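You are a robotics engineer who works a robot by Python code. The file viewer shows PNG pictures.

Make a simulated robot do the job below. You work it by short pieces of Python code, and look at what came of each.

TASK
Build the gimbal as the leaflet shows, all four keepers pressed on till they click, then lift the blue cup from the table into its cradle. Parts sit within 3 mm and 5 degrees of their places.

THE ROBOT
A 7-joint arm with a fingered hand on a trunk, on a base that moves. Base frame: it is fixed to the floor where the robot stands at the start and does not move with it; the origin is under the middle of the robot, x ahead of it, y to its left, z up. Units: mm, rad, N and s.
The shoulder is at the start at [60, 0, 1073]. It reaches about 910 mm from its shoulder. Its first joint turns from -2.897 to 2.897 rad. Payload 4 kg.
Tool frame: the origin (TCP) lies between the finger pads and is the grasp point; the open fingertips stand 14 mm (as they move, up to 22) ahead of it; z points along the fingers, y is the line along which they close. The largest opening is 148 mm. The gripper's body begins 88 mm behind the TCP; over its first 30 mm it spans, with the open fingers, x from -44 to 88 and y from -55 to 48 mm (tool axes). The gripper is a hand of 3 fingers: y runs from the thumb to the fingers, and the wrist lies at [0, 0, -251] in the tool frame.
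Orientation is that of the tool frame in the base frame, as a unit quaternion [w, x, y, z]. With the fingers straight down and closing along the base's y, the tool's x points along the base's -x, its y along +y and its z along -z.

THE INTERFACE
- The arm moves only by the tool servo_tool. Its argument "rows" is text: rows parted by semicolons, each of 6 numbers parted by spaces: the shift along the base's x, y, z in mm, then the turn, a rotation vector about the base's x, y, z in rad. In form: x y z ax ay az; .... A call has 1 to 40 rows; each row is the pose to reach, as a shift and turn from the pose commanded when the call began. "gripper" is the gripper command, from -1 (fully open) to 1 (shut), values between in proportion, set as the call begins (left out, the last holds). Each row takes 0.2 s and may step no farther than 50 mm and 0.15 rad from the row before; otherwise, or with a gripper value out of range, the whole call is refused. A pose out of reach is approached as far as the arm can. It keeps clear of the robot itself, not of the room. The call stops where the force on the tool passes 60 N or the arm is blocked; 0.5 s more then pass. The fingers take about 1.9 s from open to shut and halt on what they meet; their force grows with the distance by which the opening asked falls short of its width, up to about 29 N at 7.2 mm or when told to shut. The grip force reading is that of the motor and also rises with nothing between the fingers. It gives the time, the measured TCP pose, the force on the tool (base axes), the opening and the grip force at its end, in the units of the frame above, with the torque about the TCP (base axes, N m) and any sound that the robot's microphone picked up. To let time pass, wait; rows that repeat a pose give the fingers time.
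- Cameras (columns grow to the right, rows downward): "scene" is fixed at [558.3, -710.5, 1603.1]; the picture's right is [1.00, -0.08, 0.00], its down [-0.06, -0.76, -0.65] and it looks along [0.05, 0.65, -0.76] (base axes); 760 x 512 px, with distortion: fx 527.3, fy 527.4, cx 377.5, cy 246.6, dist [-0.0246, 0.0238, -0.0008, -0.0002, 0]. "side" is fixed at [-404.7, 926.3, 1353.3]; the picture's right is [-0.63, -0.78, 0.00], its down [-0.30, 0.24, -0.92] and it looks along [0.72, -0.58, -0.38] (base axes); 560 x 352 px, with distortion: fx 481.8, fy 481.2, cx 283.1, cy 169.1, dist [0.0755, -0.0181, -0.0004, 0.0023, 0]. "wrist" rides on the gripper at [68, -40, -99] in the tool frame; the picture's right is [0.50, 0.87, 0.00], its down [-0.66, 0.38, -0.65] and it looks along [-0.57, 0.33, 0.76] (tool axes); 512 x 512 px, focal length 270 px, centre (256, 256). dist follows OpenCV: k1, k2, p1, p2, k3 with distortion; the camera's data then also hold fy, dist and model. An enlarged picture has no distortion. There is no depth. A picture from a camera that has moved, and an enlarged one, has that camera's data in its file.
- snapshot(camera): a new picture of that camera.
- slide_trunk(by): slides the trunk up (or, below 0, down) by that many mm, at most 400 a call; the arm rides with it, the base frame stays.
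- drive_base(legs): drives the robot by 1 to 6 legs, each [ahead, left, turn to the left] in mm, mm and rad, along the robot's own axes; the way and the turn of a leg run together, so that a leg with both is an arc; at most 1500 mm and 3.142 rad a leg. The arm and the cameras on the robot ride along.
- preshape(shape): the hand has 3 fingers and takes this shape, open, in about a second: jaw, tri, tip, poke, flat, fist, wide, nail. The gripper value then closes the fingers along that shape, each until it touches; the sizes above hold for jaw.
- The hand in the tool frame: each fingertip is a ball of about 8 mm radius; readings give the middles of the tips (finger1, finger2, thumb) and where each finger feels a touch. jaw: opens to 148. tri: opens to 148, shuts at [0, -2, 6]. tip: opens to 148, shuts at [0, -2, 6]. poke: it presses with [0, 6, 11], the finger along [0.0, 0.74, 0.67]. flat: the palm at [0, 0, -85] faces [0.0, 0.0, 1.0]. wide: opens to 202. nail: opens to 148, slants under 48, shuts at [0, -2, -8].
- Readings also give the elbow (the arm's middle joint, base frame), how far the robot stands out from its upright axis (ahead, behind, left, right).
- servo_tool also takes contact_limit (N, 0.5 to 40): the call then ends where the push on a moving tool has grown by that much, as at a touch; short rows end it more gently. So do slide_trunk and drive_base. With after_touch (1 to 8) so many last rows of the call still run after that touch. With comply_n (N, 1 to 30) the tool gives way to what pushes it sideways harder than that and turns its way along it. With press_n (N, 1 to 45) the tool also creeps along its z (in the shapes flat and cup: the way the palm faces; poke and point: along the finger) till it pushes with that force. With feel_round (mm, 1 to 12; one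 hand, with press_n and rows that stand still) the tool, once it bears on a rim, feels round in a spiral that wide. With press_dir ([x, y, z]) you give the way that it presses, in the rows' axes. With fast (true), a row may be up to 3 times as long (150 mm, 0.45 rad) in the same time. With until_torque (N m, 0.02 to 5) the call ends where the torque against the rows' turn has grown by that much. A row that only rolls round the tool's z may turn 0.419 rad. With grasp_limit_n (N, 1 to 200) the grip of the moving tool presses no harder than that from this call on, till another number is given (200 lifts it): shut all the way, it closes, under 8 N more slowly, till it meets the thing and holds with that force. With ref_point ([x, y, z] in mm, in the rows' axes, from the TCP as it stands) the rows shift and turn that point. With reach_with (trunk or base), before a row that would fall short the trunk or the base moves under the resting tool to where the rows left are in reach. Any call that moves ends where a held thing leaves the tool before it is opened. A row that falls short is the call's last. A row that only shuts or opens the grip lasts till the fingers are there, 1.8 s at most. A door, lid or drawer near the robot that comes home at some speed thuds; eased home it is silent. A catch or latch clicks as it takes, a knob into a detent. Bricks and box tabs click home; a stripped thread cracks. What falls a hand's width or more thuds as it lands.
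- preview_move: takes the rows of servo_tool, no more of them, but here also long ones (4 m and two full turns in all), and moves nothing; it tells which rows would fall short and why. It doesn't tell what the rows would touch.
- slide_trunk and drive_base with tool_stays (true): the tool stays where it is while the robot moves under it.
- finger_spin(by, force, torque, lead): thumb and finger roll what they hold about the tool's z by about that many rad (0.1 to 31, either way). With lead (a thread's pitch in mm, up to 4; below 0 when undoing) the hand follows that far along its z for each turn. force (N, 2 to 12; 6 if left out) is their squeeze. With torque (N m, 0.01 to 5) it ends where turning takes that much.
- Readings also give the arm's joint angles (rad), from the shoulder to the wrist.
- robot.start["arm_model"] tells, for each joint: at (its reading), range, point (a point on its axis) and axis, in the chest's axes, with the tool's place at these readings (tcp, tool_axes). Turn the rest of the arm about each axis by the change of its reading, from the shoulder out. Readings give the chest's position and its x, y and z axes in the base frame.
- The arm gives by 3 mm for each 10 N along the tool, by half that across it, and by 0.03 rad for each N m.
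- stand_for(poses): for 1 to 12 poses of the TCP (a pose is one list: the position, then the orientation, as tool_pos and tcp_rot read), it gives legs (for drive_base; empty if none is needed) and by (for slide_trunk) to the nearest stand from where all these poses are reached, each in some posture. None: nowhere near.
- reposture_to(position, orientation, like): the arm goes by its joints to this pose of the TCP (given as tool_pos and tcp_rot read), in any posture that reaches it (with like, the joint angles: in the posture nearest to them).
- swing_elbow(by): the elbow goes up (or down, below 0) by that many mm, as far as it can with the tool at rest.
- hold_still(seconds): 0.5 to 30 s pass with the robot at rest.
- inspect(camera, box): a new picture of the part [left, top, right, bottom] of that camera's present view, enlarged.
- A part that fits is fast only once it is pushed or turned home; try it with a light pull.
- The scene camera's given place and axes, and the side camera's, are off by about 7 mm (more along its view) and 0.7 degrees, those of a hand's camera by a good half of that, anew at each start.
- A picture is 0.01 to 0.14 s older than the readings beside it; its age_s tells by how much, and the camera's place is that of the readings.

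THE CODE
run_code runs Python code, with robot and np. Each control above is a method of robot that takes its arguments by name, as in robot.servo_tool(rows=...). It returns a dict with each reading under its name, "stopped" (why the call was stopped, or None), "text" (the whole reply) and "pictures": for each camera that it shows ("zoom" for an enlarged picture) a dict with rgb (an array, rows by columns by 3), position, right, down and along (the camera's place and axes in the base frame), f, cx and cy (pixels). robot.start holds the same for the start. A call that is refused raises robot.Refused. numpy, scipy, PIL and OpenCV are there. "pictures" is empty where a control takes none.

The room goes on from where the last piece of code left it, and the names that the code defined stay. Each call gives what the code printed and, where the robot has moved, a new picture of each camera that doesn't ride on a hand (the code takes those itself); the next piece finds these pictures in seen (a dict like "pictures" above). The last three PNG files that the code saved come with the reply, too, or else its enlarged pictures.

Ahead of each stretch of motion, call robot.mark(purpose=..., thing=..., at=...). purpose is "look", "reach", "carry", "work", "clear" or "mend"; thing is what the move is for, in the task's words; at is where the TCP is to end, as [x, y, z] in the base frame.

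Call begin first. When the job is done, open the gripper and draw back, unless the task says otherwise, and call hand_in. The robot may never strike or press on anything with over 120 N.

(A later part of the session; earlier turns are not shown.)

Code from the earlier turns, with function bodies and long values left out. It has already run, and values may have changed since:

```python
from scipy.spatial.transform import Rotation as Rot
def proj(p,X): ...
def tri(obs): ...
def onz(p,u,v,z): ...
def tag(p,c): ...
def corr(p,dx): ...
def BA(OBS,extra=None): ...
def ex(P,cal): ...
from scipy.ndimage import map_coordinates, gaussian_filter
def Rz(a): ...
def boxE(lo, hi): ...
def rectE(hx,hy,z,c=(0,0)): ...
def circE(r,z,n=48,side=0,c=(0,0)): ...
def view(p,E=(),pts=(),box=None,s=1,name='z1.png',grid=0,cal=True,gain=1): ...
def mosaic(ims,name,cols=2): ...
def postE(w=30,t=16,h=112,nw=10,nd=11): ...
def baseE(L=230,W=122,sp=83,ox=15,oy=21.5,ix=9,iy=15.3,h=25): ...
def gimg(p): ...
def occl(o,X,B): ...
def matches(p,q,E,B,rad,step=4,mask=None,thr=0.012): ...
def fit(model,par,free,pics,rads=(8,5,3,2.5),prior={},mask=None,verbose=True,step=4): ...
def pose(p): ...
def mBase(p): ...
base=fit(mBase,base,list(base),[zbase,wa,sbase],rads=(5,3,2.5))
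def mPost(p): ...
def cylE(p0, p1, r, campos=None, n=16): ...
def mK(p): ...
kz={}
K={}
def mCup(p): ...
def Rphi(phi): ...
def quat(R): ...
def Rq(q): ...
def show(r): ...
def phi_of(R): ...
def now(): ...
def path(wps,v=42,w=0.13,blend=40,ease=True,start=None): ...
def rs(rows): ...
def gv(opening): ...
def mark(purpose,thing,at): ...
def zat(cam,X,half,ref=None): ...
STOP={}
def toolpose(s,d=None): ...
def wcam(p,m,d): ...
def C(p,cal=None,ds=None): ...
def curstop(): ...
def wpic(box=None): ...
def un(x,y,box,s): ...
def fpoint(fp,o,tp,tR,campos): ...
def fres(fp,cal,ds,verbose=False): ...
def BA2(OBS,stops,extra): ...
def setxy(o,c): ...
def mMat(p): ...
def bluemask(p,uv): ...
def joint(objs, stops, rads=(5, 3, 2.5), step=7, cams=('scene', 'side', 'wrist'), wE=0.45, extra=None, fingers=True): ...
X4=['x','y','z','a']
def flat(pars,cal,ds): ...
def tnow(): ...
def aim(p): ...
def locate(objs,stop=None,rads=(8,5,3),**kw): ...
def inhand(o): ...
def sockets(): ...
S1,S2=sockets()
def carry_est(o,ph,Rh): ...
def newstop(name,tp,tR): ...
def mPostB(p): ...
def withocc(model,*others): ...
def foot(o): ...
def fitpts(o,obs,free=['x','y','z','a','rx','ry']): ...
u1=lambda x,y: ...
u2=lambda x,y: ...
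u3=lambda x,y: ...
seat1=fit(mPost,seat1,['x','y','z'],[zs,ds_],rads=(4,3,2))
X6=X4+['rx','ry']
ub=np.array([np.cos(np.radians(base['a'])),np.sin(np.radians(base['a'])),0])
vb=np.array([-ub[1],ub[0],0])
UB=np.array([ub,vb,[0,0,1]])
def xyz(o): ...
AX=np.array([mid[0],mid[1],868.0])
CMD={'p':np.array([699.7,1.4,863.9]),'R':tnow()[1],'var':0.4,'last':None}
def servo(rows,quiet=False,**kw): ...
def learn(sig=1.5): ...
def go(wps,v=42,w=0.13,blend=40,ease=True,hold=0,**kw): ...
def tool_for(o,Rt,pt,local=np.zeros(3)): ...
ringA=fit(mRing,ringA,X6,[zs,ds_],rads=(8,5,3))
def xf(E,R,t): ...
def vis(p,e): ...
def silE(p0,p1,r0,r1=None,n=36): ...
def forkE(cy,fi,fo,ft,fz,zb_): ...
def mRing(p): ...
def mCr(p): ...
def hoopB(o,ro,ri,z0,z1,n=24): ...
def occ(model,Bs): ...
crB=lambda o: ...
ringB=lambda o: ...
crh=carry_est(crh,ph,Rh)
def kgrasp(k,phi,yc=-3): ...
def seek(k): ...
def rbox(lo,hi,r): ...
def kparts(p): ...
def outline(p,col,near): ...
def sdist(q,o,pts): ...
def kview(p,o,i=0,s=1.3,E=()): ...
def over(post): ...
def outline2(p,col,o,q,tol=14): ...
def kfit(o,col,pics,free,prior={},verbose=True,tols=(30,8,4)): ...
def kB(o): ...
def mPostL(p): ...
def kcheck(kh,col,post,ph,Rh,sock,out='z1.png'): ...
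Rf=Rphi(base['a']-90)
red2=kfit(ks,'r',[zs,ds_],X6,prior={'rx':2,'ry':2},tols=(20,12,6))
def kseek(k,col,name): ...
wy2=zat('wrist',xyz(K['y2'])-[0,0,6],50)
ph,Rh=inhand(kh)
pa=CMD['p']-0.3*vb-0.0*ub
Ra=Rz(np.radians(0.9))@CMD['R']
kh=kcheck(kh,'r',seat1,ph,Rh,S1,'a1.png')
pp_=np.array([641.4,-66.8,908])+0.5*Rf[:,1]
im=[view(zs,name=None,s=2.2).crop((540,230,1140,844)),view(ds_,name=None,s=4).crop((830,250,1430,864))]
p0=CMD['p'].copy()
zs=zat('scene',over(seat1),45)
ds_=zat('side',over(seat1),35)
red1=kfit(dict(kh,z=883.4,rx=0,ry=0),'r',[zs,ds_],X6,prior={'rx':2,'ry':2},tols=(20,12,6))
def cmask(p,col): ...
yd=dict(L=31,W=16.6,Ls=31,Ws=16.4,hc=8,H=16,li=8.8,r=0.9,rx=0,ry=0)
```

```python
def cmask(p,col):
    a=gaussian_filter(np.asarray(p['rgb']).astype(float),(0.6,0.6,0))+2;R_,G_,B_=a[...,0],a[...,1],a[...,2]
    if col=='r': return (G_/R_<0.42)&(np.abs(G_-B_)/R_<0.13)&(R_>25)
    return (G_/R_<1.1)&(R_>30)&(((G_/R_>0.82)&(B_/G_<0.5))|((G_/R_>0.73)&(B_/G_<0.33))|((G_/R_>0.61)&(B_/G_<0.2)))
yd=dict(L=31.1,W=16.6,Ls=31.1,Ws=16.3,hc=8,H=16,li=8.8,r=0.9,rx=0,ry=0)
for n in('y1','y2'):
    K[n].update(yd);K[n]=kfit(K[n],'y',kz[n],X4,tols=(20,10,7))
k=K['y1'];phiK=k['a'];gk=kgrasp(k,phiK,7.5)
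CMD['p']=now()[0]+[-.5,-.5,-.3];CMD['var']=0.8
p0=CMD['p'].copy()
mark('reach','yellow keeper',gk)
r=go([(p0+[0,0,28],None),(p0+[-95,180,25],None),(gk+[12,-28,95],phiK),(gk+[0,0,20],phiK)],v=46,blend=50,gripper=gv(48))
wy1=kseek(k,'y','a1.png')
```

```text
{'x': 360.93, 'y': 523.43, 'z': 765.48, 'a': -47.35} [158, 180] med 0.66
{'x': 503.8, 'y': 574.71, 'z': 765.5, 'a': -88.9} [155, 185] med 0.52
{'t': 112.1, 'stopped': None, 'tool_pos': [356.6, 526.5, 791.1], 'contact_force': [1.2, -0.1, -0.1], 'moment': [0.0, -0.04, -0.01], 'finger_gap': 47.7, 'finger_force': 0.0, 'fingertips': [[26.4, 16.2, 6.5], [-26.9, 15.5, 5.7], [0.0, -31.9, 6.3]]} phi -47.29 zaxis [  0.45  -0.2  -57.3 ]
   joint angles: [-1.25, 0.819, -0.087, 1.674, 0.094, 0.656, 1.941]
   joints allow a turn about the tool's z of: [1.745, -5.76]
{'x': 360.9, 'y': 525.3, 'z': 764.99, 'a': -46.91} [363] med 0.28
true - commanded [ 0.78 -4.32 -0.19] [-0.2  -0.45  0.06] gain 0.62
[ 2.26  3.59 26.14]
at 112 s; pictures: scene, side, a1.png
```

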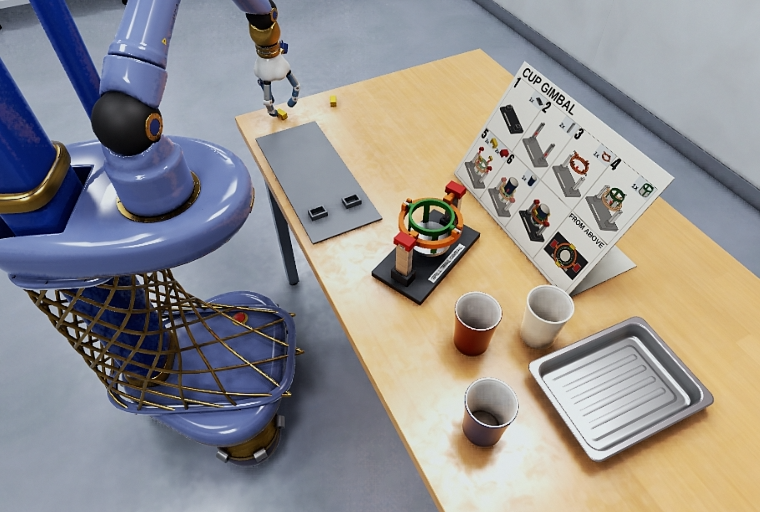

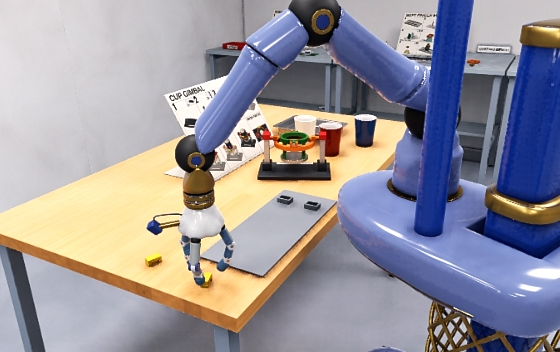

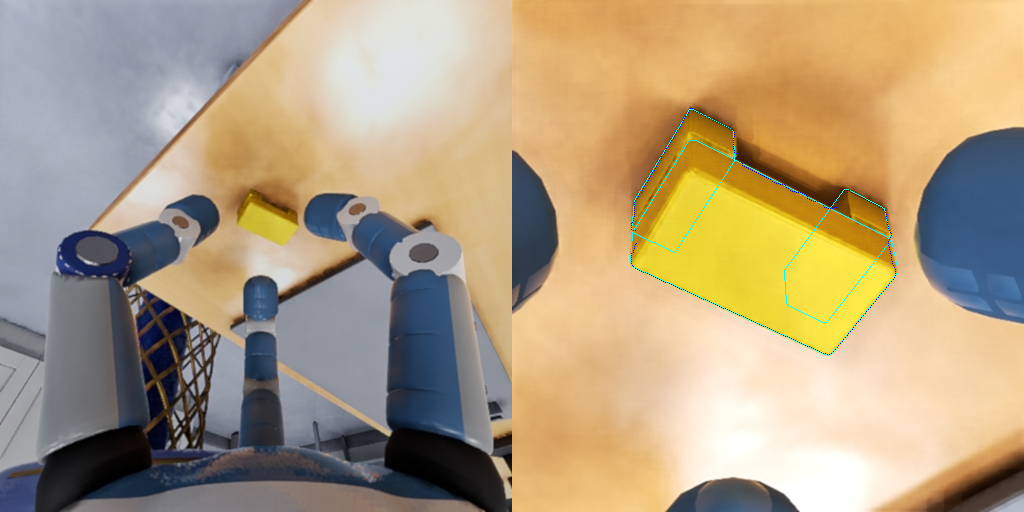

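```python
CMD['p']+=[-.15,.8,0]
phiK=k['a'];gk=kgrasp(k,phiK,7.5)+[0,0,.3]
mark('reach','yellow keeper',gk)
r=go([(gk,phiK)],v=14)
r=servo(np.zeros((4,6)),gripper=1,grasp_limit_n=8)
if r['finger_force']<6: r=servo(np.zeros((3,6)))
wa_=wpic([190,165,330,305])
kh=carry_est(dict(k),np.array([.5,8.5,6.]),np.array([[0,1,0],[1,0,0],[0,0,-1.]]))
kh=kfit(kh,'y',[wa_],X6,prior={'rx':.3,'ry':.3,'z':.5});ph,Rh=inhand(kh);print(ph,Rh)
zs=zat('scene',AX+[0,0,0],75);ds_=zat('side',AX+[0,0,-10],50)
ringA=fit(occ(mRing,crB(crh)+kB(red1)+kB(red2)),ringA,X6,[zs,ds_],rads=(5,3));crh=fit(occ(mCr,ringB(ringA)),crh,X6,[zs,ds_],rads=(5,3))
mosaic([kview(wa_,kh,s=1),view(zs,mRing(ringA)[0],name=None)],'a1.png')
```

```text
{'t': 113.1, 'stopped': None, 'tool_pos': [355.9, 529.8, 769.6], 'contact_force': [0.5, -0.2, 0.2], 'moment': [-0.02, 0.01, 0.03], 'finger_gap': 47.7, 'finger_force': 0.1, 'fingertips': [[26.4, 16.2, 6.5], [-26.9, 15.5, 5.7], [0.0, -31.9, 6.3]]} phi -47.29 zaxis [  0.45  -0.2  -57.3 ]
   joint angles: [-1.25, 0.869, -0.084, 1.656, 0.099, 0.62, 1.939]
   joints allow a turn about the tool's z of: [1.745, -5.76]
{'t': 115.5, 'stopped': None, 'tool_pos': [355.9, 529.9, 769.5], 'contact_force': [0.1, 0.0, 0.1], 'moment': [-0.02, 0.03, -0.01], 'finger_gap': 18.1, 'finger_force': 7.9, 'fingertips': [[13.7, 6.6, 5.9], [-14.9, 8.6, 6.6], [-0.2, -14.7, 4.4]]} phi -47.44 zaxis [ -0.17  -0.19 -57.3 ]
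   mean force: [-0.07, -0.06, 0.2]
   touch: [[7.9, 6.7, 5.9], [-9.1, 8.5, 5.9], [0.2, -9.9, 5.3]]
   joint angles: [-1.241, 0.871, -0.077, 1.655, 0.103, 0.625, 1.932]
   joints allow a turn about the tool's z of: [1.745, -5.76]
{'x': 360.34, 'y': 525.41, 'z': 765.42, 'a': -48.07, 'rx': -0.25, 'ry': 1.5} [154] med 0.28
[0.25 6.31 4.08] [[-0.01  1.   -0.  ]
 [ 1.    0.01  0.03]
 [ 0.03 -0.   -1.  ]]
{'x': 699.76, 'y': -0.08, 'z': 868.09, 'a': 48.66, 'rx': 0.44, 'ry': -0.24} n [548, 309] med 0.36
{'x': 700.14, 'y': 0.03, 'z': 868.18, 'a': -41.12, 'rx': 0.17, 'ry': 0.51} n [437, 209] med 0.21
at 116 s; pictures: scene, side, a1.png
```

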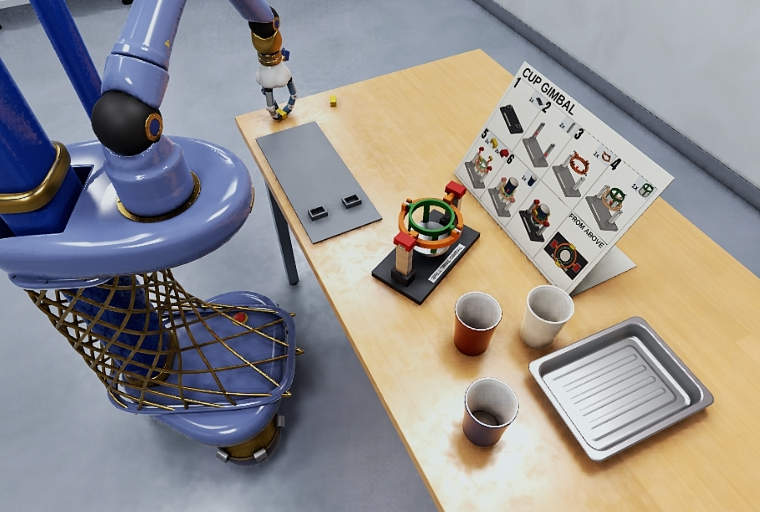

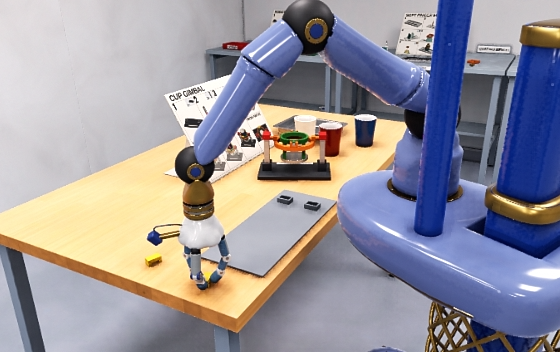

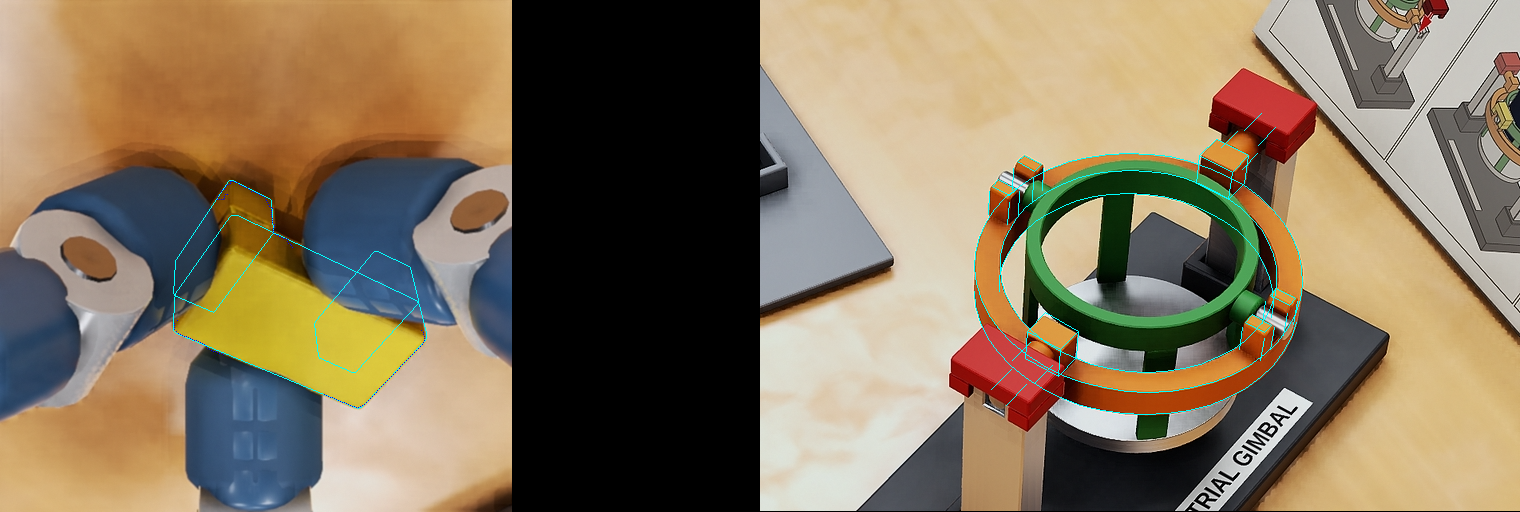

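```python
ph=ph+[0,.6,.5]
def forktop(s_): R,t=pose(ringA);return t+R@[0,s_*58.9,6.5]
Rt=pose(dict(x=0,y=0,z=0,a=base['a']))[0]
kh=carry_est(kh,ph,Rh)
pa,Ra=tool_for(dict(kh,rx=0,ry=0),Rt,forktop(-1)+[0,0,16+5]);print(pa,phi_of(Ra))
mark('carry','yellow keeper',pa-[0,0,8])
CMD['p']+=[0,1,0]
p0=CMD['p']
r=go([(p0+[15,-20,160],None),(pa+[-22,30,36],phi_of(Ra)-4),(pa+[0,0,15],Ra),(pa,Ra)],v=42,w=0.14,blend=70)
def ycheck(kh,s_,ph,Rh,out='a1.png',others=[]):
    F=forktop(s_)
    wa_=wpic([180,130,340,290]);wb_=wpic([60,20,460,420])
    zs=zat('scene',F,45);ds_=zat('side',F,35);zs2=zat('scene',AX,75);ds2=zat('side',AX-[0,0,10],50)
    kh=carry_est(kh,ph,Rh);Bs=kB(kh)+crB(crh)+kB(red1)+kB(red2)+sum([kB(o) for o in others],[])
    locate([(occ(mBase,Bs+ringB(ringA)),base,[],[wb_]),(occ(mRing,Bs),ringA,['x','y','rx'],[wa_,wb_,zs2,ds2,zs]),(occ(mCr,ringB(ringA)+kB(kh)),crh,X6,[wb_,zs2,ds2])],rads=(10,6,4,2.5))
    tp,tR=tnow();print('true - commanded',tp-CMD['p'])
    kh=carry_est(kh,ph,Rh);kh=kfit(kh,'y',[wa_,zs,ds_],X6,prior={'rx':2,'ry':2})
    Rk,tk=pose(kh);print('skirt - fork top',UB@(tk+Rk@[0,0,-16]-forktop(s_)),inhand(kh)[0])
    E=mRing(ringA)[0]
    mosaic([kview(wa_,kh,0,s=1.2,E=E),kview(zs,kh,1,s=2.2,E=E).crop((540,200,1140,814)),view(ds_,name=None,s=4).crop((830,300,1430,914))],out,3)
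    return kh
kh=ycheck(kh,-1,ph,Rh)
```

```text
[739.67 -44.42 899.71] 49.244392186398876
{'t': 120.4, 'stopped': None, 'tool_pos': [740.1, -44.0, 897.4], 'contact_force': [0.2, 0.3, -0.2], 'moment': [0.02, -0.01, 0.0], 'finger_gap': 17.7, 'finger_force': 8.0, 'fingertips': [[12.7, 7.5, 5.2], [-13.6, 8.2, 4.9], [-0.2, -14.7, 4.4]]} phi 49.25 zaxis [  0.32  -0.12 -57.3 ]
   touch: [[8.3, 8.8, 4.9], [-9.2, 8.5, 5.5], [-0.3, -8.0, 4.9]]
   joint angles: [0.223, 0.859, 0.049, 1.194, -0.042, 1.084, -1.033]
   joints allow a turn about the tool's z of: [4.538, -2.269]
mBase {} wr:81/0.24
mRing {'x': 699.71, 'y': -0.11, 'rx': 0.55} wr:102/0.20 wr:157/0.36 sc:219/0.15 si:166/0.25 sc:235/0.10
mCr {'x': 700.34, 'y': 0.08, 'z': 868.12, 'a': -39.62, 'rx': 0.18, 'ry': 0.55} wr:188/0.20 sc:171/0.10 si:160/0.21
t120.4 [-0.6  -1.15  0.35] [ 0.01 -0.02 -0.05]
true - commanded [-0.18 -0.73 -1.96]
{'x': 745.02, 'y': -39.63, 'z': 892.79, 'a': 48.36, 'rx': 1.18, 'ry': -0.31} [124, 77, 35] med 0.74
skirt - fork top [ 0.37 -0.84  2.77] [-0.55  7.78  4.98]
at 120 s; pictures: scene, side, a1.png
```

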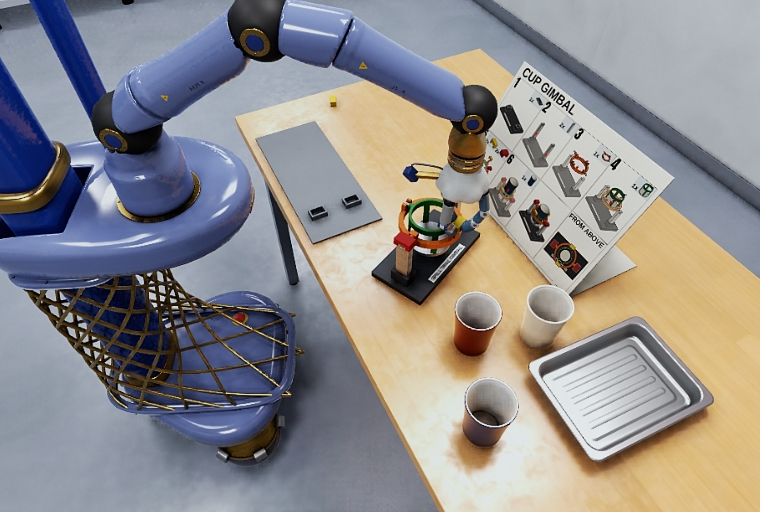

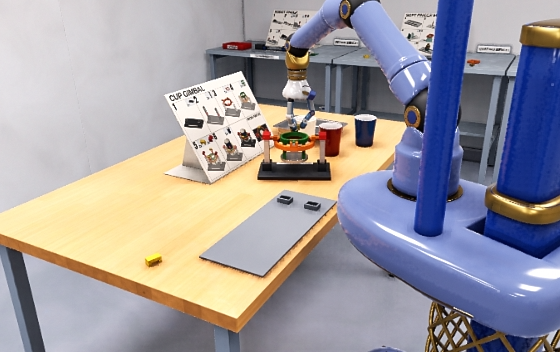

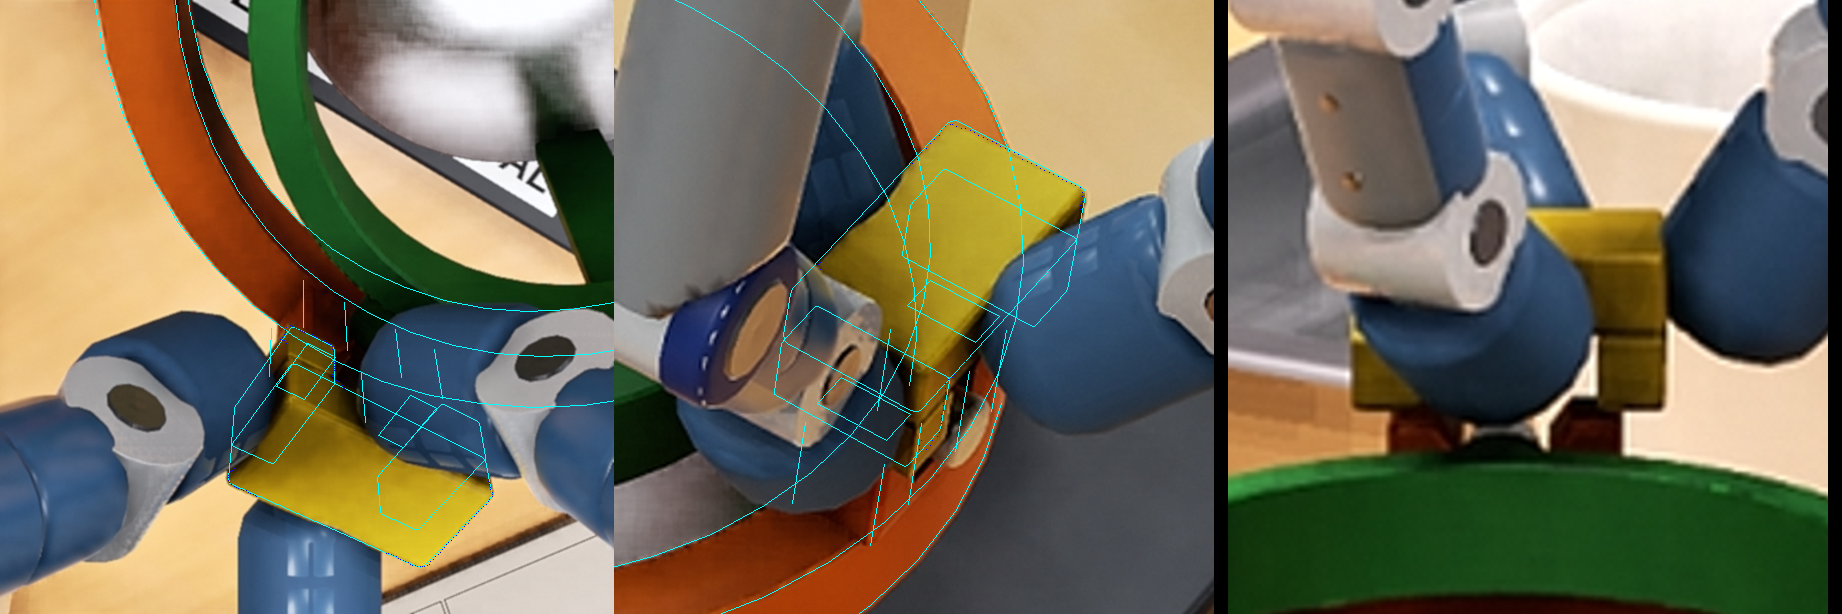

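```python
ph,Rh=inhand(kh)
pa=CMD['p']+0.6*vb-0.3*ub
mark('carry','yellow keeper',pa-[0,0,6.5])
r=go([(pa+[0,0,-0.5],None),(pa+[0,0,-4.6],None)],v=1.1,blend=0.2,ease=False)
kh=ycheck(kh,-1,ph,Rh)
```

```text
{'t': 121.8, 'stopped': None, 'tool_pos': [740.0, -44.5, 892.5], 'contact_force': [-0.1, 1.0, 0.1], 'moment': [0.01, -0.01, -0.01], 'finger_gap': 18.5, 'finger_force': 7.3, 'fingertips': [[14.0, 8.2, 5.0], [-13.6, 8.2, 4.9], [-0.2, -14.7, 4.4]]} phi 49.04 zaxis [  0.43  -0.16 -57.3 ]
   touch: [[8.1, 7.7, 5.7], [-9.2, 8.1, 5.3], [-0.1, -8.7, 4.3]]
   joint angles: [0.222, 0.86, 0.049, 1.204, -0.042, 1.07, -1.031]
   joints allow a turn about the tool's z of: [4.538, -2.269]
mBase {} wr:89/0.21
mRing {'x': 699.68, 'y': -0.2, 'rx': 1.98} wr:94/0.17 wr:154/0.39 sc:207/0.14 si:162/0.29 sc:212/0.10
mCr {'x': 700.51, 'y': -0.03, 'z': 868.04, 'a': -39.53, 'rx': 0.19, 'ry': 1.99} wr:201/0.19 sc:170/0.14 si:157/0.25
t121.8 [-1.25 -0.09  0.55] [ 0.06 -0.02  0.01]
true - commanded [-0.28 -0.34 -2.06]
{'x': 744.16, 'y': -38.93, 'z': 888.28, 'a': 48.71, 'rx': 1.02, 'ry': 0.04} [120, 82, 39] med 0.61
skirt - fork top [ 0.3   0.4  -0.26] [-0.34  7.81  4.8 ]
at 122 s; pictures: scene, side, a1.png
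```

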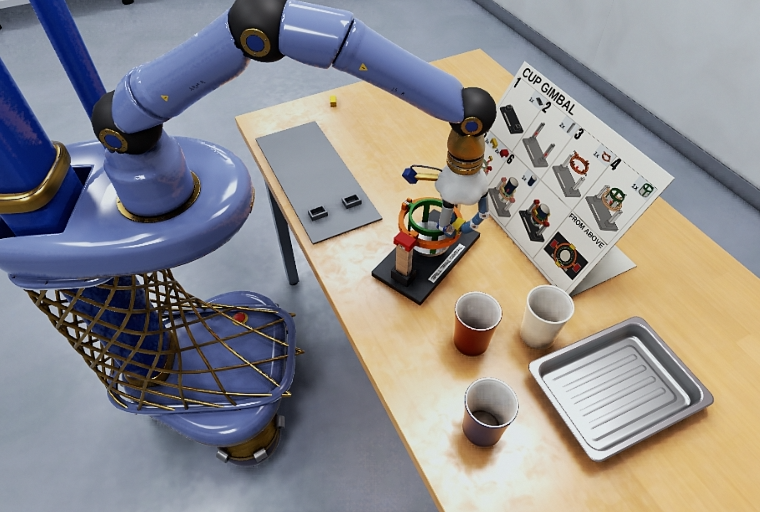

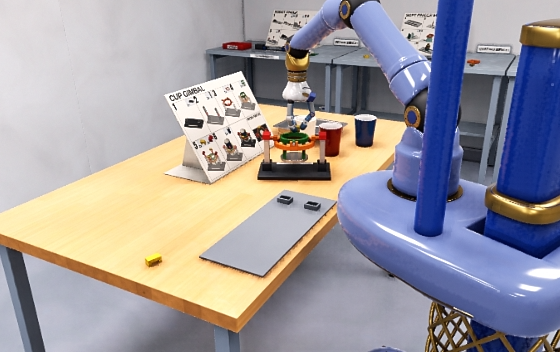

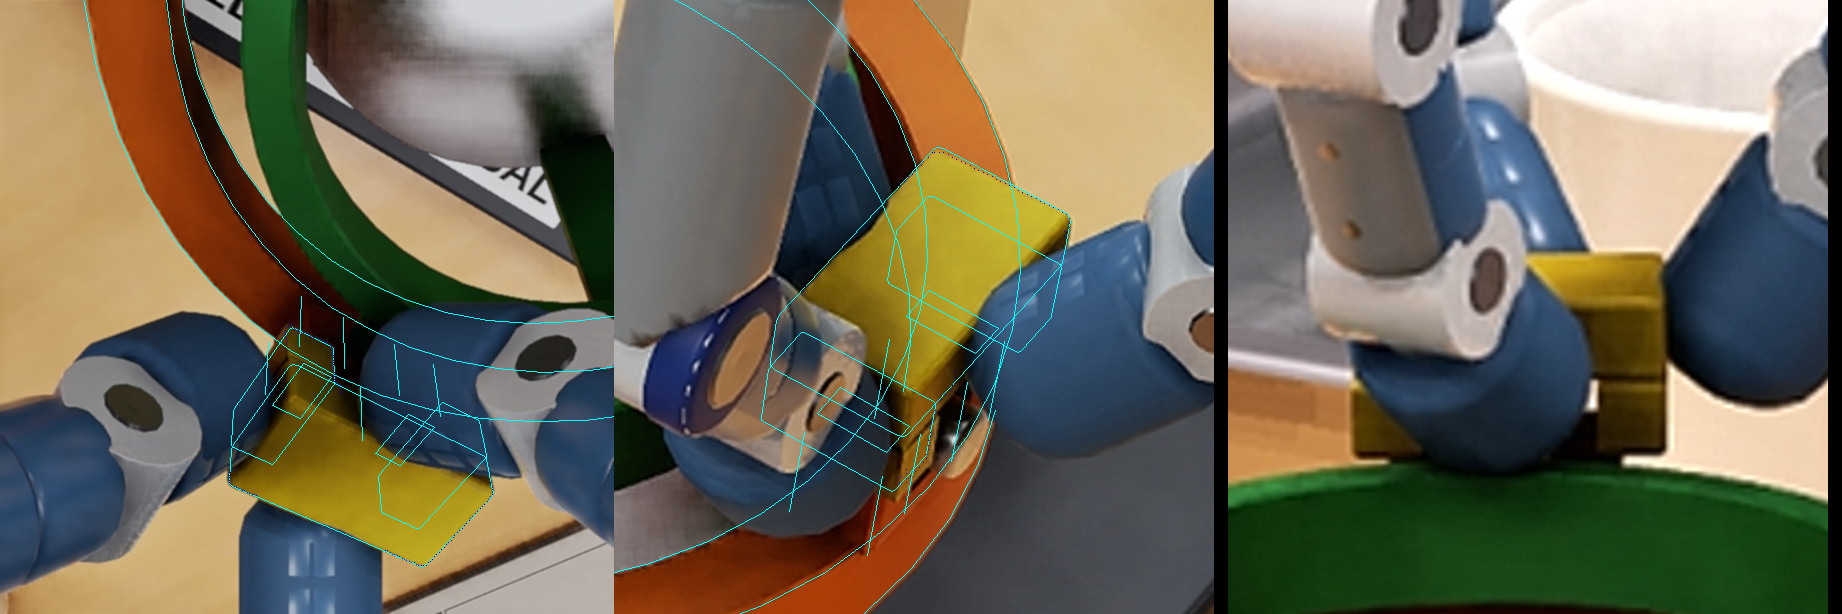

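```python
ph,Rh=inhand(kh)
Rk,tk=pose(kh);piv=tk+Rk@[0,0,-16]+(CMD['p']-tnow()[0])
wps=[]
for s in np.linspace(0,1,5)[1:]:
    dR=Rot.from_rotvec(ub*np.radians(7.5)*s).as_matrix();wps.append((piv+dR@(CMD['p']-piv)+[0,0,-1.2*s]-0.2*vb*s,dR@CMD['R']))
mark('carry','yellow keeper',wps[-1][0])
r=go(wps,w=0.02,v=2,blend=0.1)
kh=ycheck(kh,-1,ph,Rh)
```

```text
{'t': 124.0, 'stopped': None, 'tool_pos': [741.7, -46.5, 890.9], 'contact_force': [0.7, 0.5, 0.3], 'moment': [-0.01, 0.01, -0.03], 'finger_gap': 18.4, 'finger_force': 7.7, 'fingertips': [[14.0, 8.6, 5.3], [-13.6, 8.2, 4.9], [-0.2, -14.7, 4.4]]} phi 49.20 zaxis [ -5.19   4.74 -56.87]
   touch: [[8.2, 7.7, 6.1], [-8.9, 8.7, 4.7], [0.0, -8.0, 4.7]]
   joint angles: [0.26, 0.976, 0.079, 0.993, -0.003, 1.279, -1.073]
   joints allow a turn about the tool's z of: [4.363, -2.094]
mBase {} wr:115/0.32
mRing {'x': 699.93, 'y': -0.55, 'rx': 0.91} wr:116/0.19 wr:164/0.41 sc:210/0.14 si:165/0.23 sc:205/0.08
mCr {'x': 700.49, 'y': -0.5, 'z': 868.12, 'a': -40.03, 'rx': 0.77, 'ry': 0.94} wr:223/0.23 sc:161/0.11 si:158/0.19
t124.0 [-0.71 -0.28  1.06] [-0.05 -0.03 -0.04]
true - commanded [-0.22 -0.6  -1.78]
{'x': 745.8, 'y': -40.52, 'z': 887.16, 'a': 48.5, 'rx': 8.74, 'ry': 0.44} [116, 58, 44] med 0.5
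skirt - fork top [ 0.19  0.58 -2.3 ] [-0.14  7.86  4.84]
at 124 s; pictures: scene, side, a1.png
```

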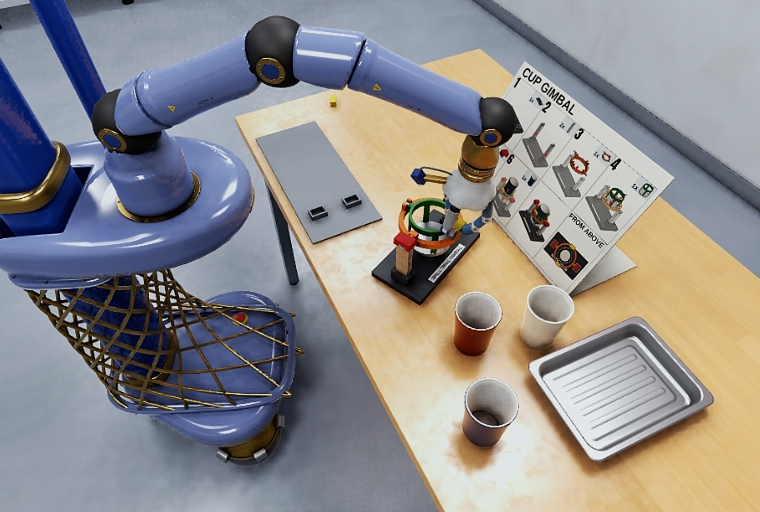

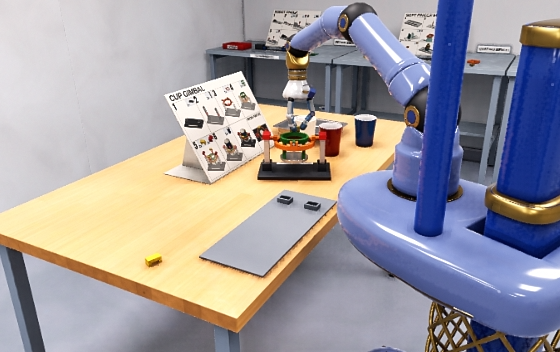

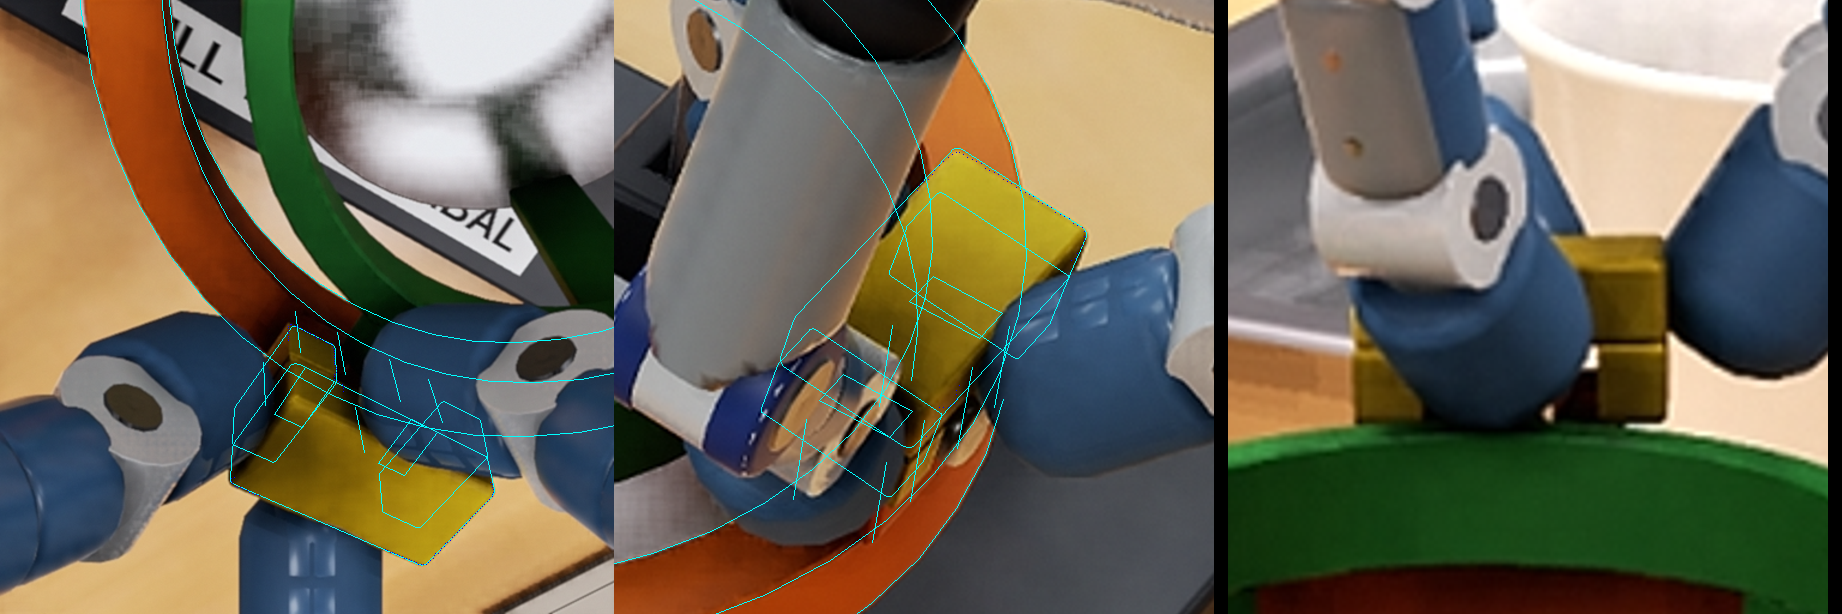

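```python
p0=CMD['p'].copy()
mark('clear','yellow keeper',p0+[0,0,25])
r=servo(np.zeros((2,6)),gripper=gv(40))
F=forktop(-1);zs=zat('scene',F,45);ds_=zat('side',F,35);wa_=wpic([180,130,340,290])
mosaic([view(wa_,name=None,s=1.2),view(zs,name=None,s=2.2).crop((540,200,1140,814)),view(ds_,name=None,s=4).crop((830,300,1430,914))],'a1.png',3)
```

```text
{'t': 125.7, 'stopped': None, 'tool_pos': [741.9, -46.7, 891.1], 'contact_force': [0.1, 0.0, 0.4], 'moment': [-0.01, -0.01, -0.01], 'finger_gap': 39.8, 'finger_force': 0.1, 'fingertips': [[24.6, 13.5, 6.7], [-23.9, 14.7, 6.2], [-0.4, -27.9, 5.6]]} phi 49.20 zaxis [ -5.19   4.74 -56.87]
   mean force: [-0.3, 0.31, -0.14]
   joint angles: [0.26, 0.976, 0.077, 0.993, -0.003, 1.279, -1.073]
   joints allow a turn about the tool's z of: [4.363, -2.094]
at 126 s; pictures: scene, side, a1.png
```

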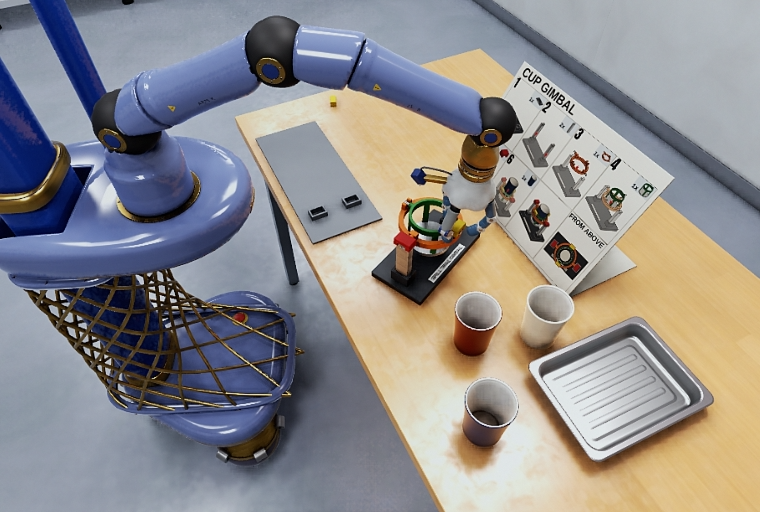

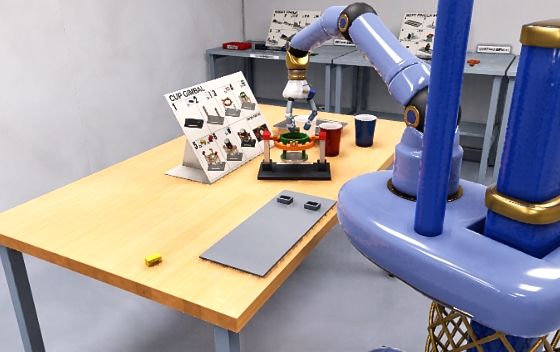

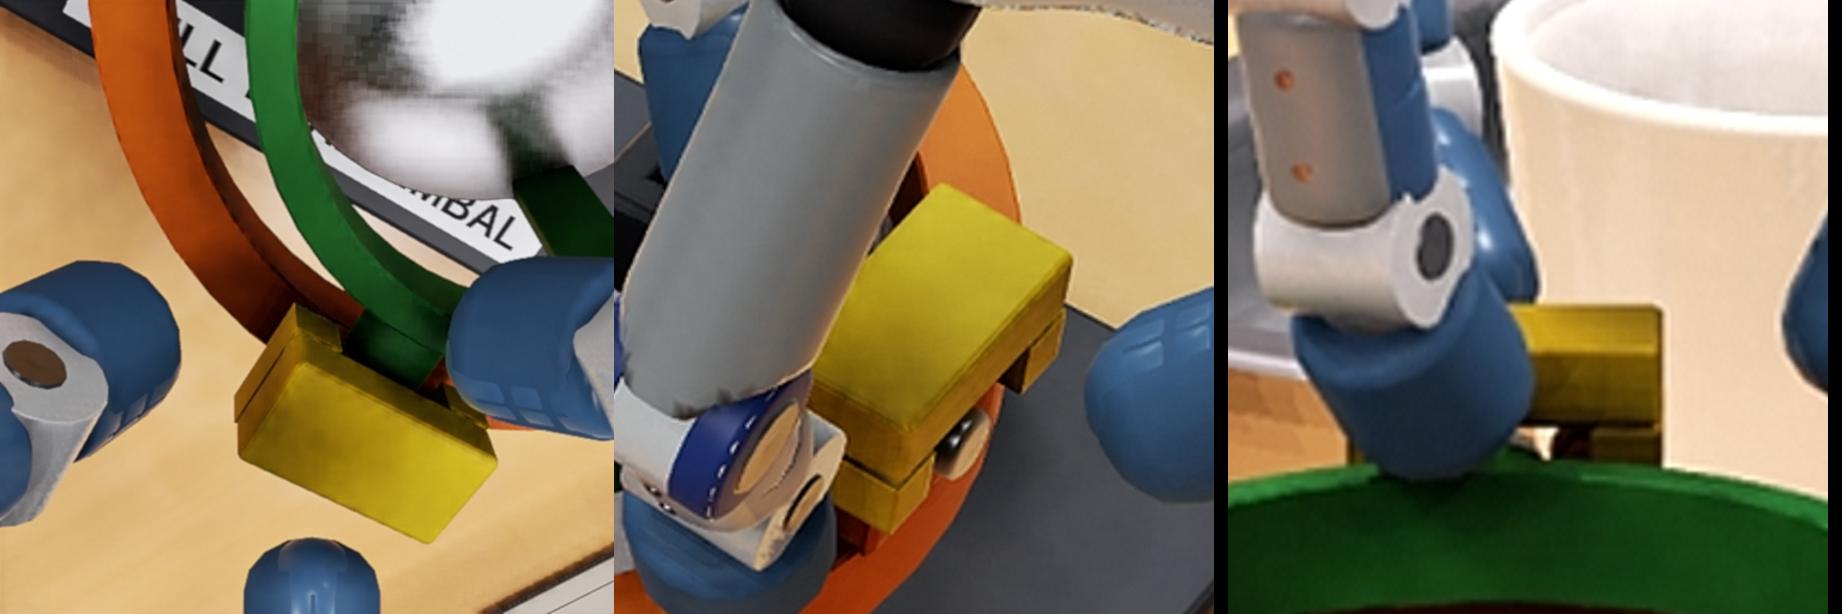

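```python
yA=kfit(dict(kh,z=884,rx=0.5,x=kh['x']-1.4,y=kh['y']+1.3),'y',[zs,ds_,wa_],X6,prior={'rx':2,'ry':2})
k=K['y2'];phiK=k['a']+180;gk=kgrasp(k,phiK,7)
p0=CMD['p'].copy()
mark('reach','yellow keeper',gk)
r=go([(p0+[0,0,45],None),(p0+[-75,190,45],62),(gk+[12,-30,95],phiK),(gk+[0,0,18],phiK)],v=46,blend=50)
def kseek2(k,col,name):
    w,wa_=seek(k);k2=kfit(k,col,[wa_],X4);STOP[curstop()]['d'][:3]+=xyz(k)-xyz(k2);k['a']=(k['a']+k2['a'])/2;print(inhand(k)[0],'true - commanded',tnow()[0]-CMD['p'])
    k2=kfit(k,col,[wa_],['a'],verbose=False);mosaic([view(w,name=None),kview(wa_,k2,s=1)],name);return wa_
kseek2(k,'y','a1.png')
```

```text
{'x': 744.75, 'y': -38.75, 'z': 882.87, 'a': 47.54, 'rx': 1.32, 'ry': -0.43} [131, 43, 273] med 0.52
{'t': 129.8, 'stopped': None, 'tool_pos': [503.8, 564.9, 787.4], 'contact_force': [0.2, -0.7, -0.4], 'moment': [0.0, 0.0, -0.01], 'finger_gap': 40.2, 'finger_force': 0.0, 'fingertips': [[24.6, 13.5, 6.7], [-23.9, 14.7, 6.2], [-0.4, -27.9, 5.6]]} phi 90.69 zaxis [ -0.12   0.11 -57.3 ]
   joint angles: [-0.852, 1.1, 0.248, 1.112, -0.269, 0.958, -0.464]
   joints allow a turn about the tool's z of: [4.014, -2.793]
{'x': 502.75, 'y': 575.52, 'z': 765.41, 'a': -88.84} [286] med 0.22
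[ 0.87 10.59 22.01] true - commanded [ 0.91 -3.62 -2.31]
at 130 s; pictures: scene, side, a1.png
```

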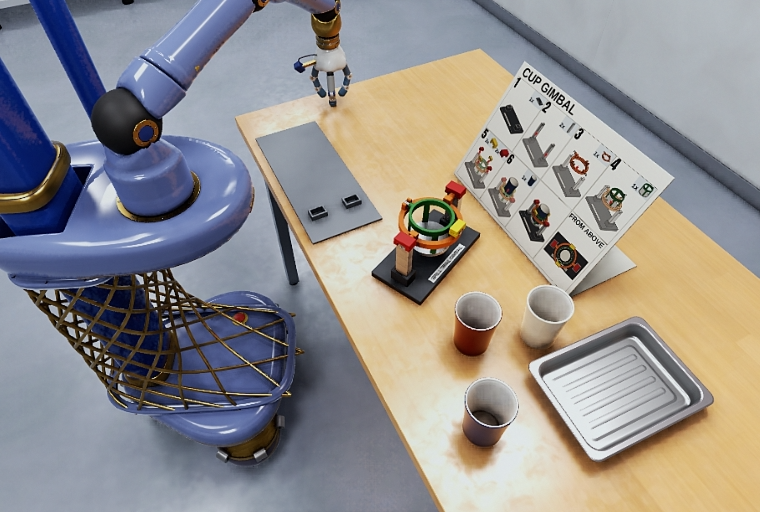

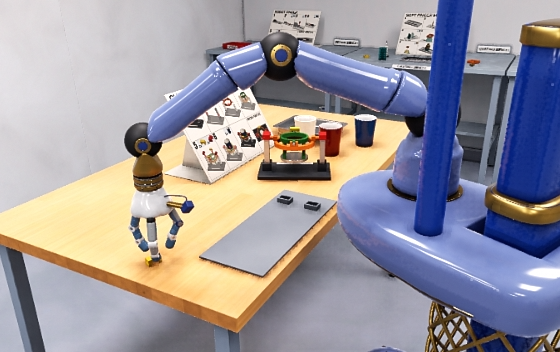

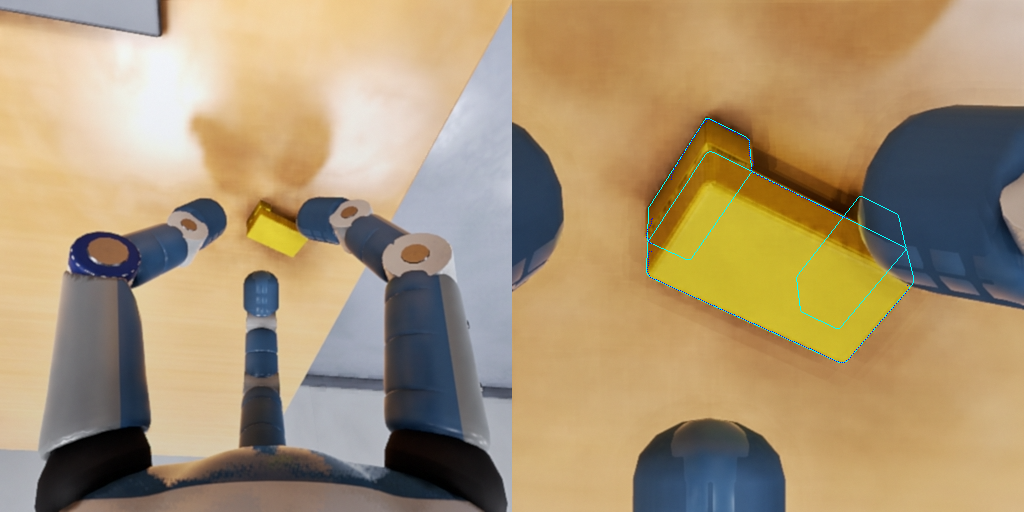

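```python
CMD['p']+=[.4,-1.5,-2.0]
phiK=k['a']+180;gk=kgrasp(k,phiK,7)+[0,0,.4]
mark('reach','yellow keeper',gk)
r=go([(gk,phiK)],v=12)
kseek2(k,'y','a1.png')
```

```text
{'t': 130.7, 'stopped': None, 'tool_pos': [503.2, 567.5, 772.2], 'contact_force': [-0.5, -0.1, 0.0], 'moment': [-0.01, -0.04, -0.01], 'finger_gap': 40.2, 'finger_force': 0.1, 'fingertips': [[24.6, 13.5, 6.7], [-23.9, 14.7, 6.2], [-0.4, -27.9, 5.6]]} phi 90.69 zaxis [ -0.12   0.11 -57.3 ]
   joint angles: [-0.857, 1.131, 0.243, 1.096, -0.271, 0.941, -0.463]
   joints allow a turn about the tool's z of: [4.014, -2.793]
{'x': 506.64, 'y': 579.35, 'z': 759.87, 'a': -88.46} [305] med 0.48
[-3.6  11.78 12.34] true - commanded [-3.57 -4.85  5.63]
at 131 s; pictures: scene, side, a1.png
```

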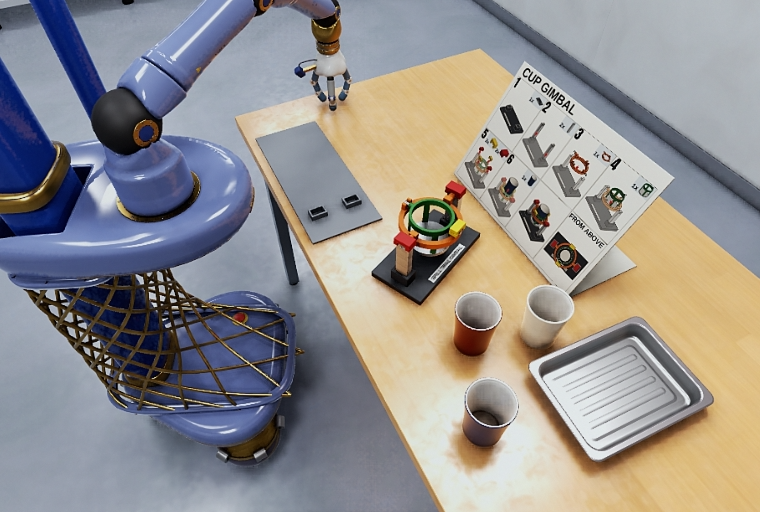

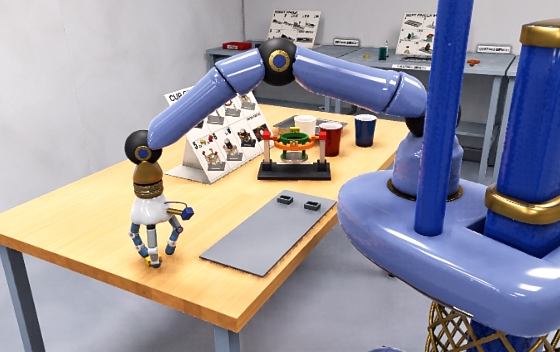

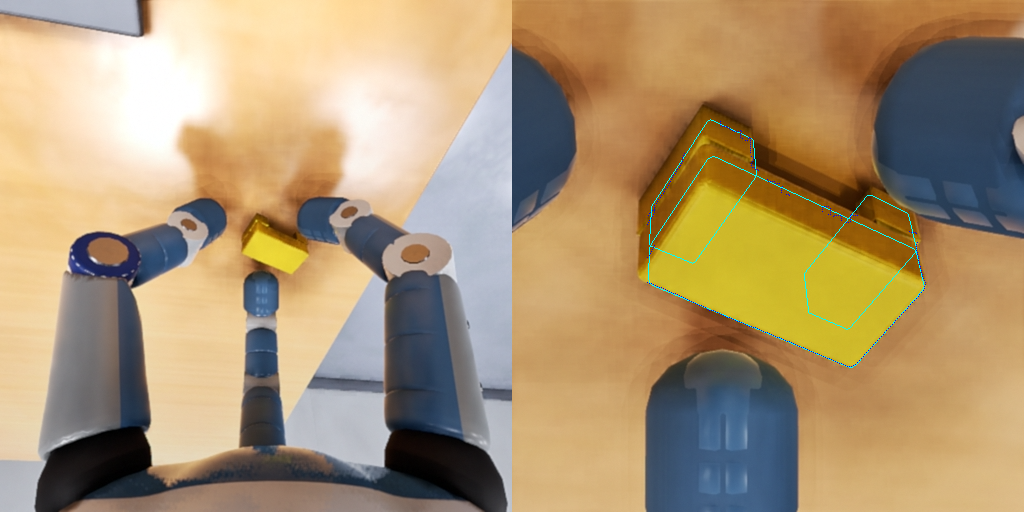

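```python
STOP[curstop()]['d'][:3]=[1.05,-.8,.1];k['a']=-88.87
w,wa_=seek(k);k2=kfit(k,'y',[wa_],X4,tols=(10,5,3));print(inhand(k2)[0])
assert 5.3<inhand(k2)[0][2]<7.6
r=servo(np.zeros((4,6)),gripper=1,grasp_limit_n=8)
if r['finger_force']<6: r=servo(np.zeros((3,6)))
wa_=wpic([190,165,330,305])
kh=carry_est(dict(k),np.array([0,7,6.6]),np.array([[0,1,0],[1,0,0],[0,0,-1.]]))
kh=kfit(kh,'y',[wa_],X6,prior={'rx':.3,'ry':.3,'z':.5},tols=(15,8,4));ph,Rh=inhand(kh);print(ph,Rh)
zs=zat('scene',AX+[0,0,0],75);ds_=zat('side',AX+[0,0,-10],50)
ringA=fit(occ(mRing,crB(crh)+kB(red1)+kB(red2)+kB(yA)),ringA,X6,[zs,ds_],rads=(5,3));crh=fit(occ(mCr,ringB(ringA)),dict(crh,a=-41.3),X6,[zs,ds_],rads=(5,3))
mosaic([kview(wa_,kh,s=1),view(zs,mRing(ringA)[0],name=None)],'a1.png')
```

```text
{'x': 504.26, 'y': 575.38, 'z': 764.58, 'a': -88.75} [270] med 0.36
[-0.12  8.66  7.74]
Traceback (most recent call last):
  File "code73", line 4, in <module>
    assert 5.3<inhand(k2)[0][2]<7.6
           ^^^^^^^^^^^^^^^^^^^^^^^^
AssertionError
at 131 s; pictures: 348_zoom.png
```

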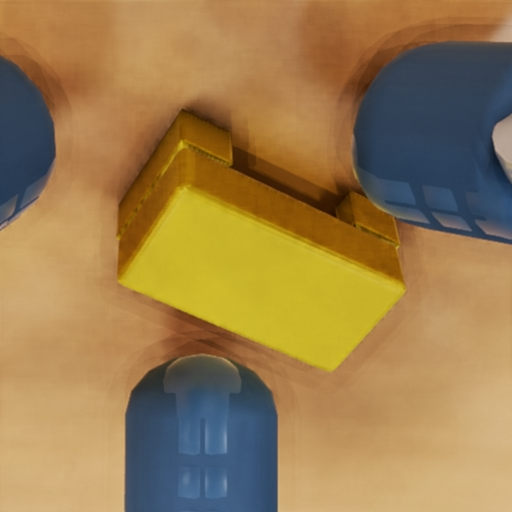

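```python
r=servo([[0,0,-0.9,0,0,0]]*5,gripper=1,grasp_limit_n=8)
if r['finger_force']<6: r=servo(np.zeros((3,6)))
wa_=wpic([190,165,330,305])
kh=carry_est(dict(k),np.array([0,7,6.4]),np.array([[0,1,0],[1,0,0],[0,0,-1.]]))
kh=kfit(kh,'y',[wa_],X6,prior={'rx':.3,'ry':.3,'z':.5},tols=(15,8,4));ph,Rh=inhand(kh);print(ph,Rh)
zs=zat('scene',AX+[0,0,0],75);ds_=zat('side',AX+[0,0,-10],50)
ringA=fit(occ(mRing,crB(crh)+kB(red1)+kB(red2)+kB(yA)),ringA,X6,[zs,ds_],rads=(5,3));crh=fit(occ(mCr,ringB(ringA)),dict(crh,a=-41.3),X6,[zs,ds_],rads=(5,3))
dk=zat('side',xyz(k),30)
mosaic([kview(wa_,kh,s=1),view(dk,name=None,s=1.4),view(zs,mRing(ringA)[0],name=None)],'a1.png')
```

```text
{'t': 132.7, 'stopped': None, 'tool_pos': [504.4, 568.4, 773.3], 'contact_force': [0.4, 0.1, 1.5], 'moment': [-0.02, -0.01, -0.01], 'finger_gap': 14.7, 'finger_force': 8.2, 'fingertips': [[12.7, 6.2, 5.5], [-15.0, 8.0, 6.8], [0.3, -13.4, 4.8]]} phi 90.69 zaxis [ -0.12   0.11 -57.3 ]
   mean force: [-0.03, -0.15, -0.12]
   touch: [[7.5, 6.1, 6.3], [-10.0, 8.3, 5.9], [0.0, -7.1, 4.9]]
   joint angles: [-0.857, 1.134, 0.243, 1.093, -0.272, 0.942, -0.463]
   joints allow a turn about the tool's z of: [4.014, -2.793]
{'x': 505.03, 'y': 576.69, 'z': 766.8, 'a': 93.6, 'rx': 3.06, 'ry': -0.17} [108] med 0.32
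[-0.75  8.27  6.51] [[ 0.05  1.   -0.05]
 [ 1.   -0.05  0.  ]
 [-0.   -0.05 -1.  ]]
{'x': 699.76, 'y': -0.34, 'z': 868.15, 'a': 48.55, 'rx': 1.79, 'ry': -0.24} n [465, 290] med 0.36
{'x': 700.3, 'y': -0.25, 'z': 868.17, 'a': -39.77, 'rx': 0.3, 'ry': 1.89} n [425, 225] med 0.22
at 133 s; pictures: scene, side, a1.png
```

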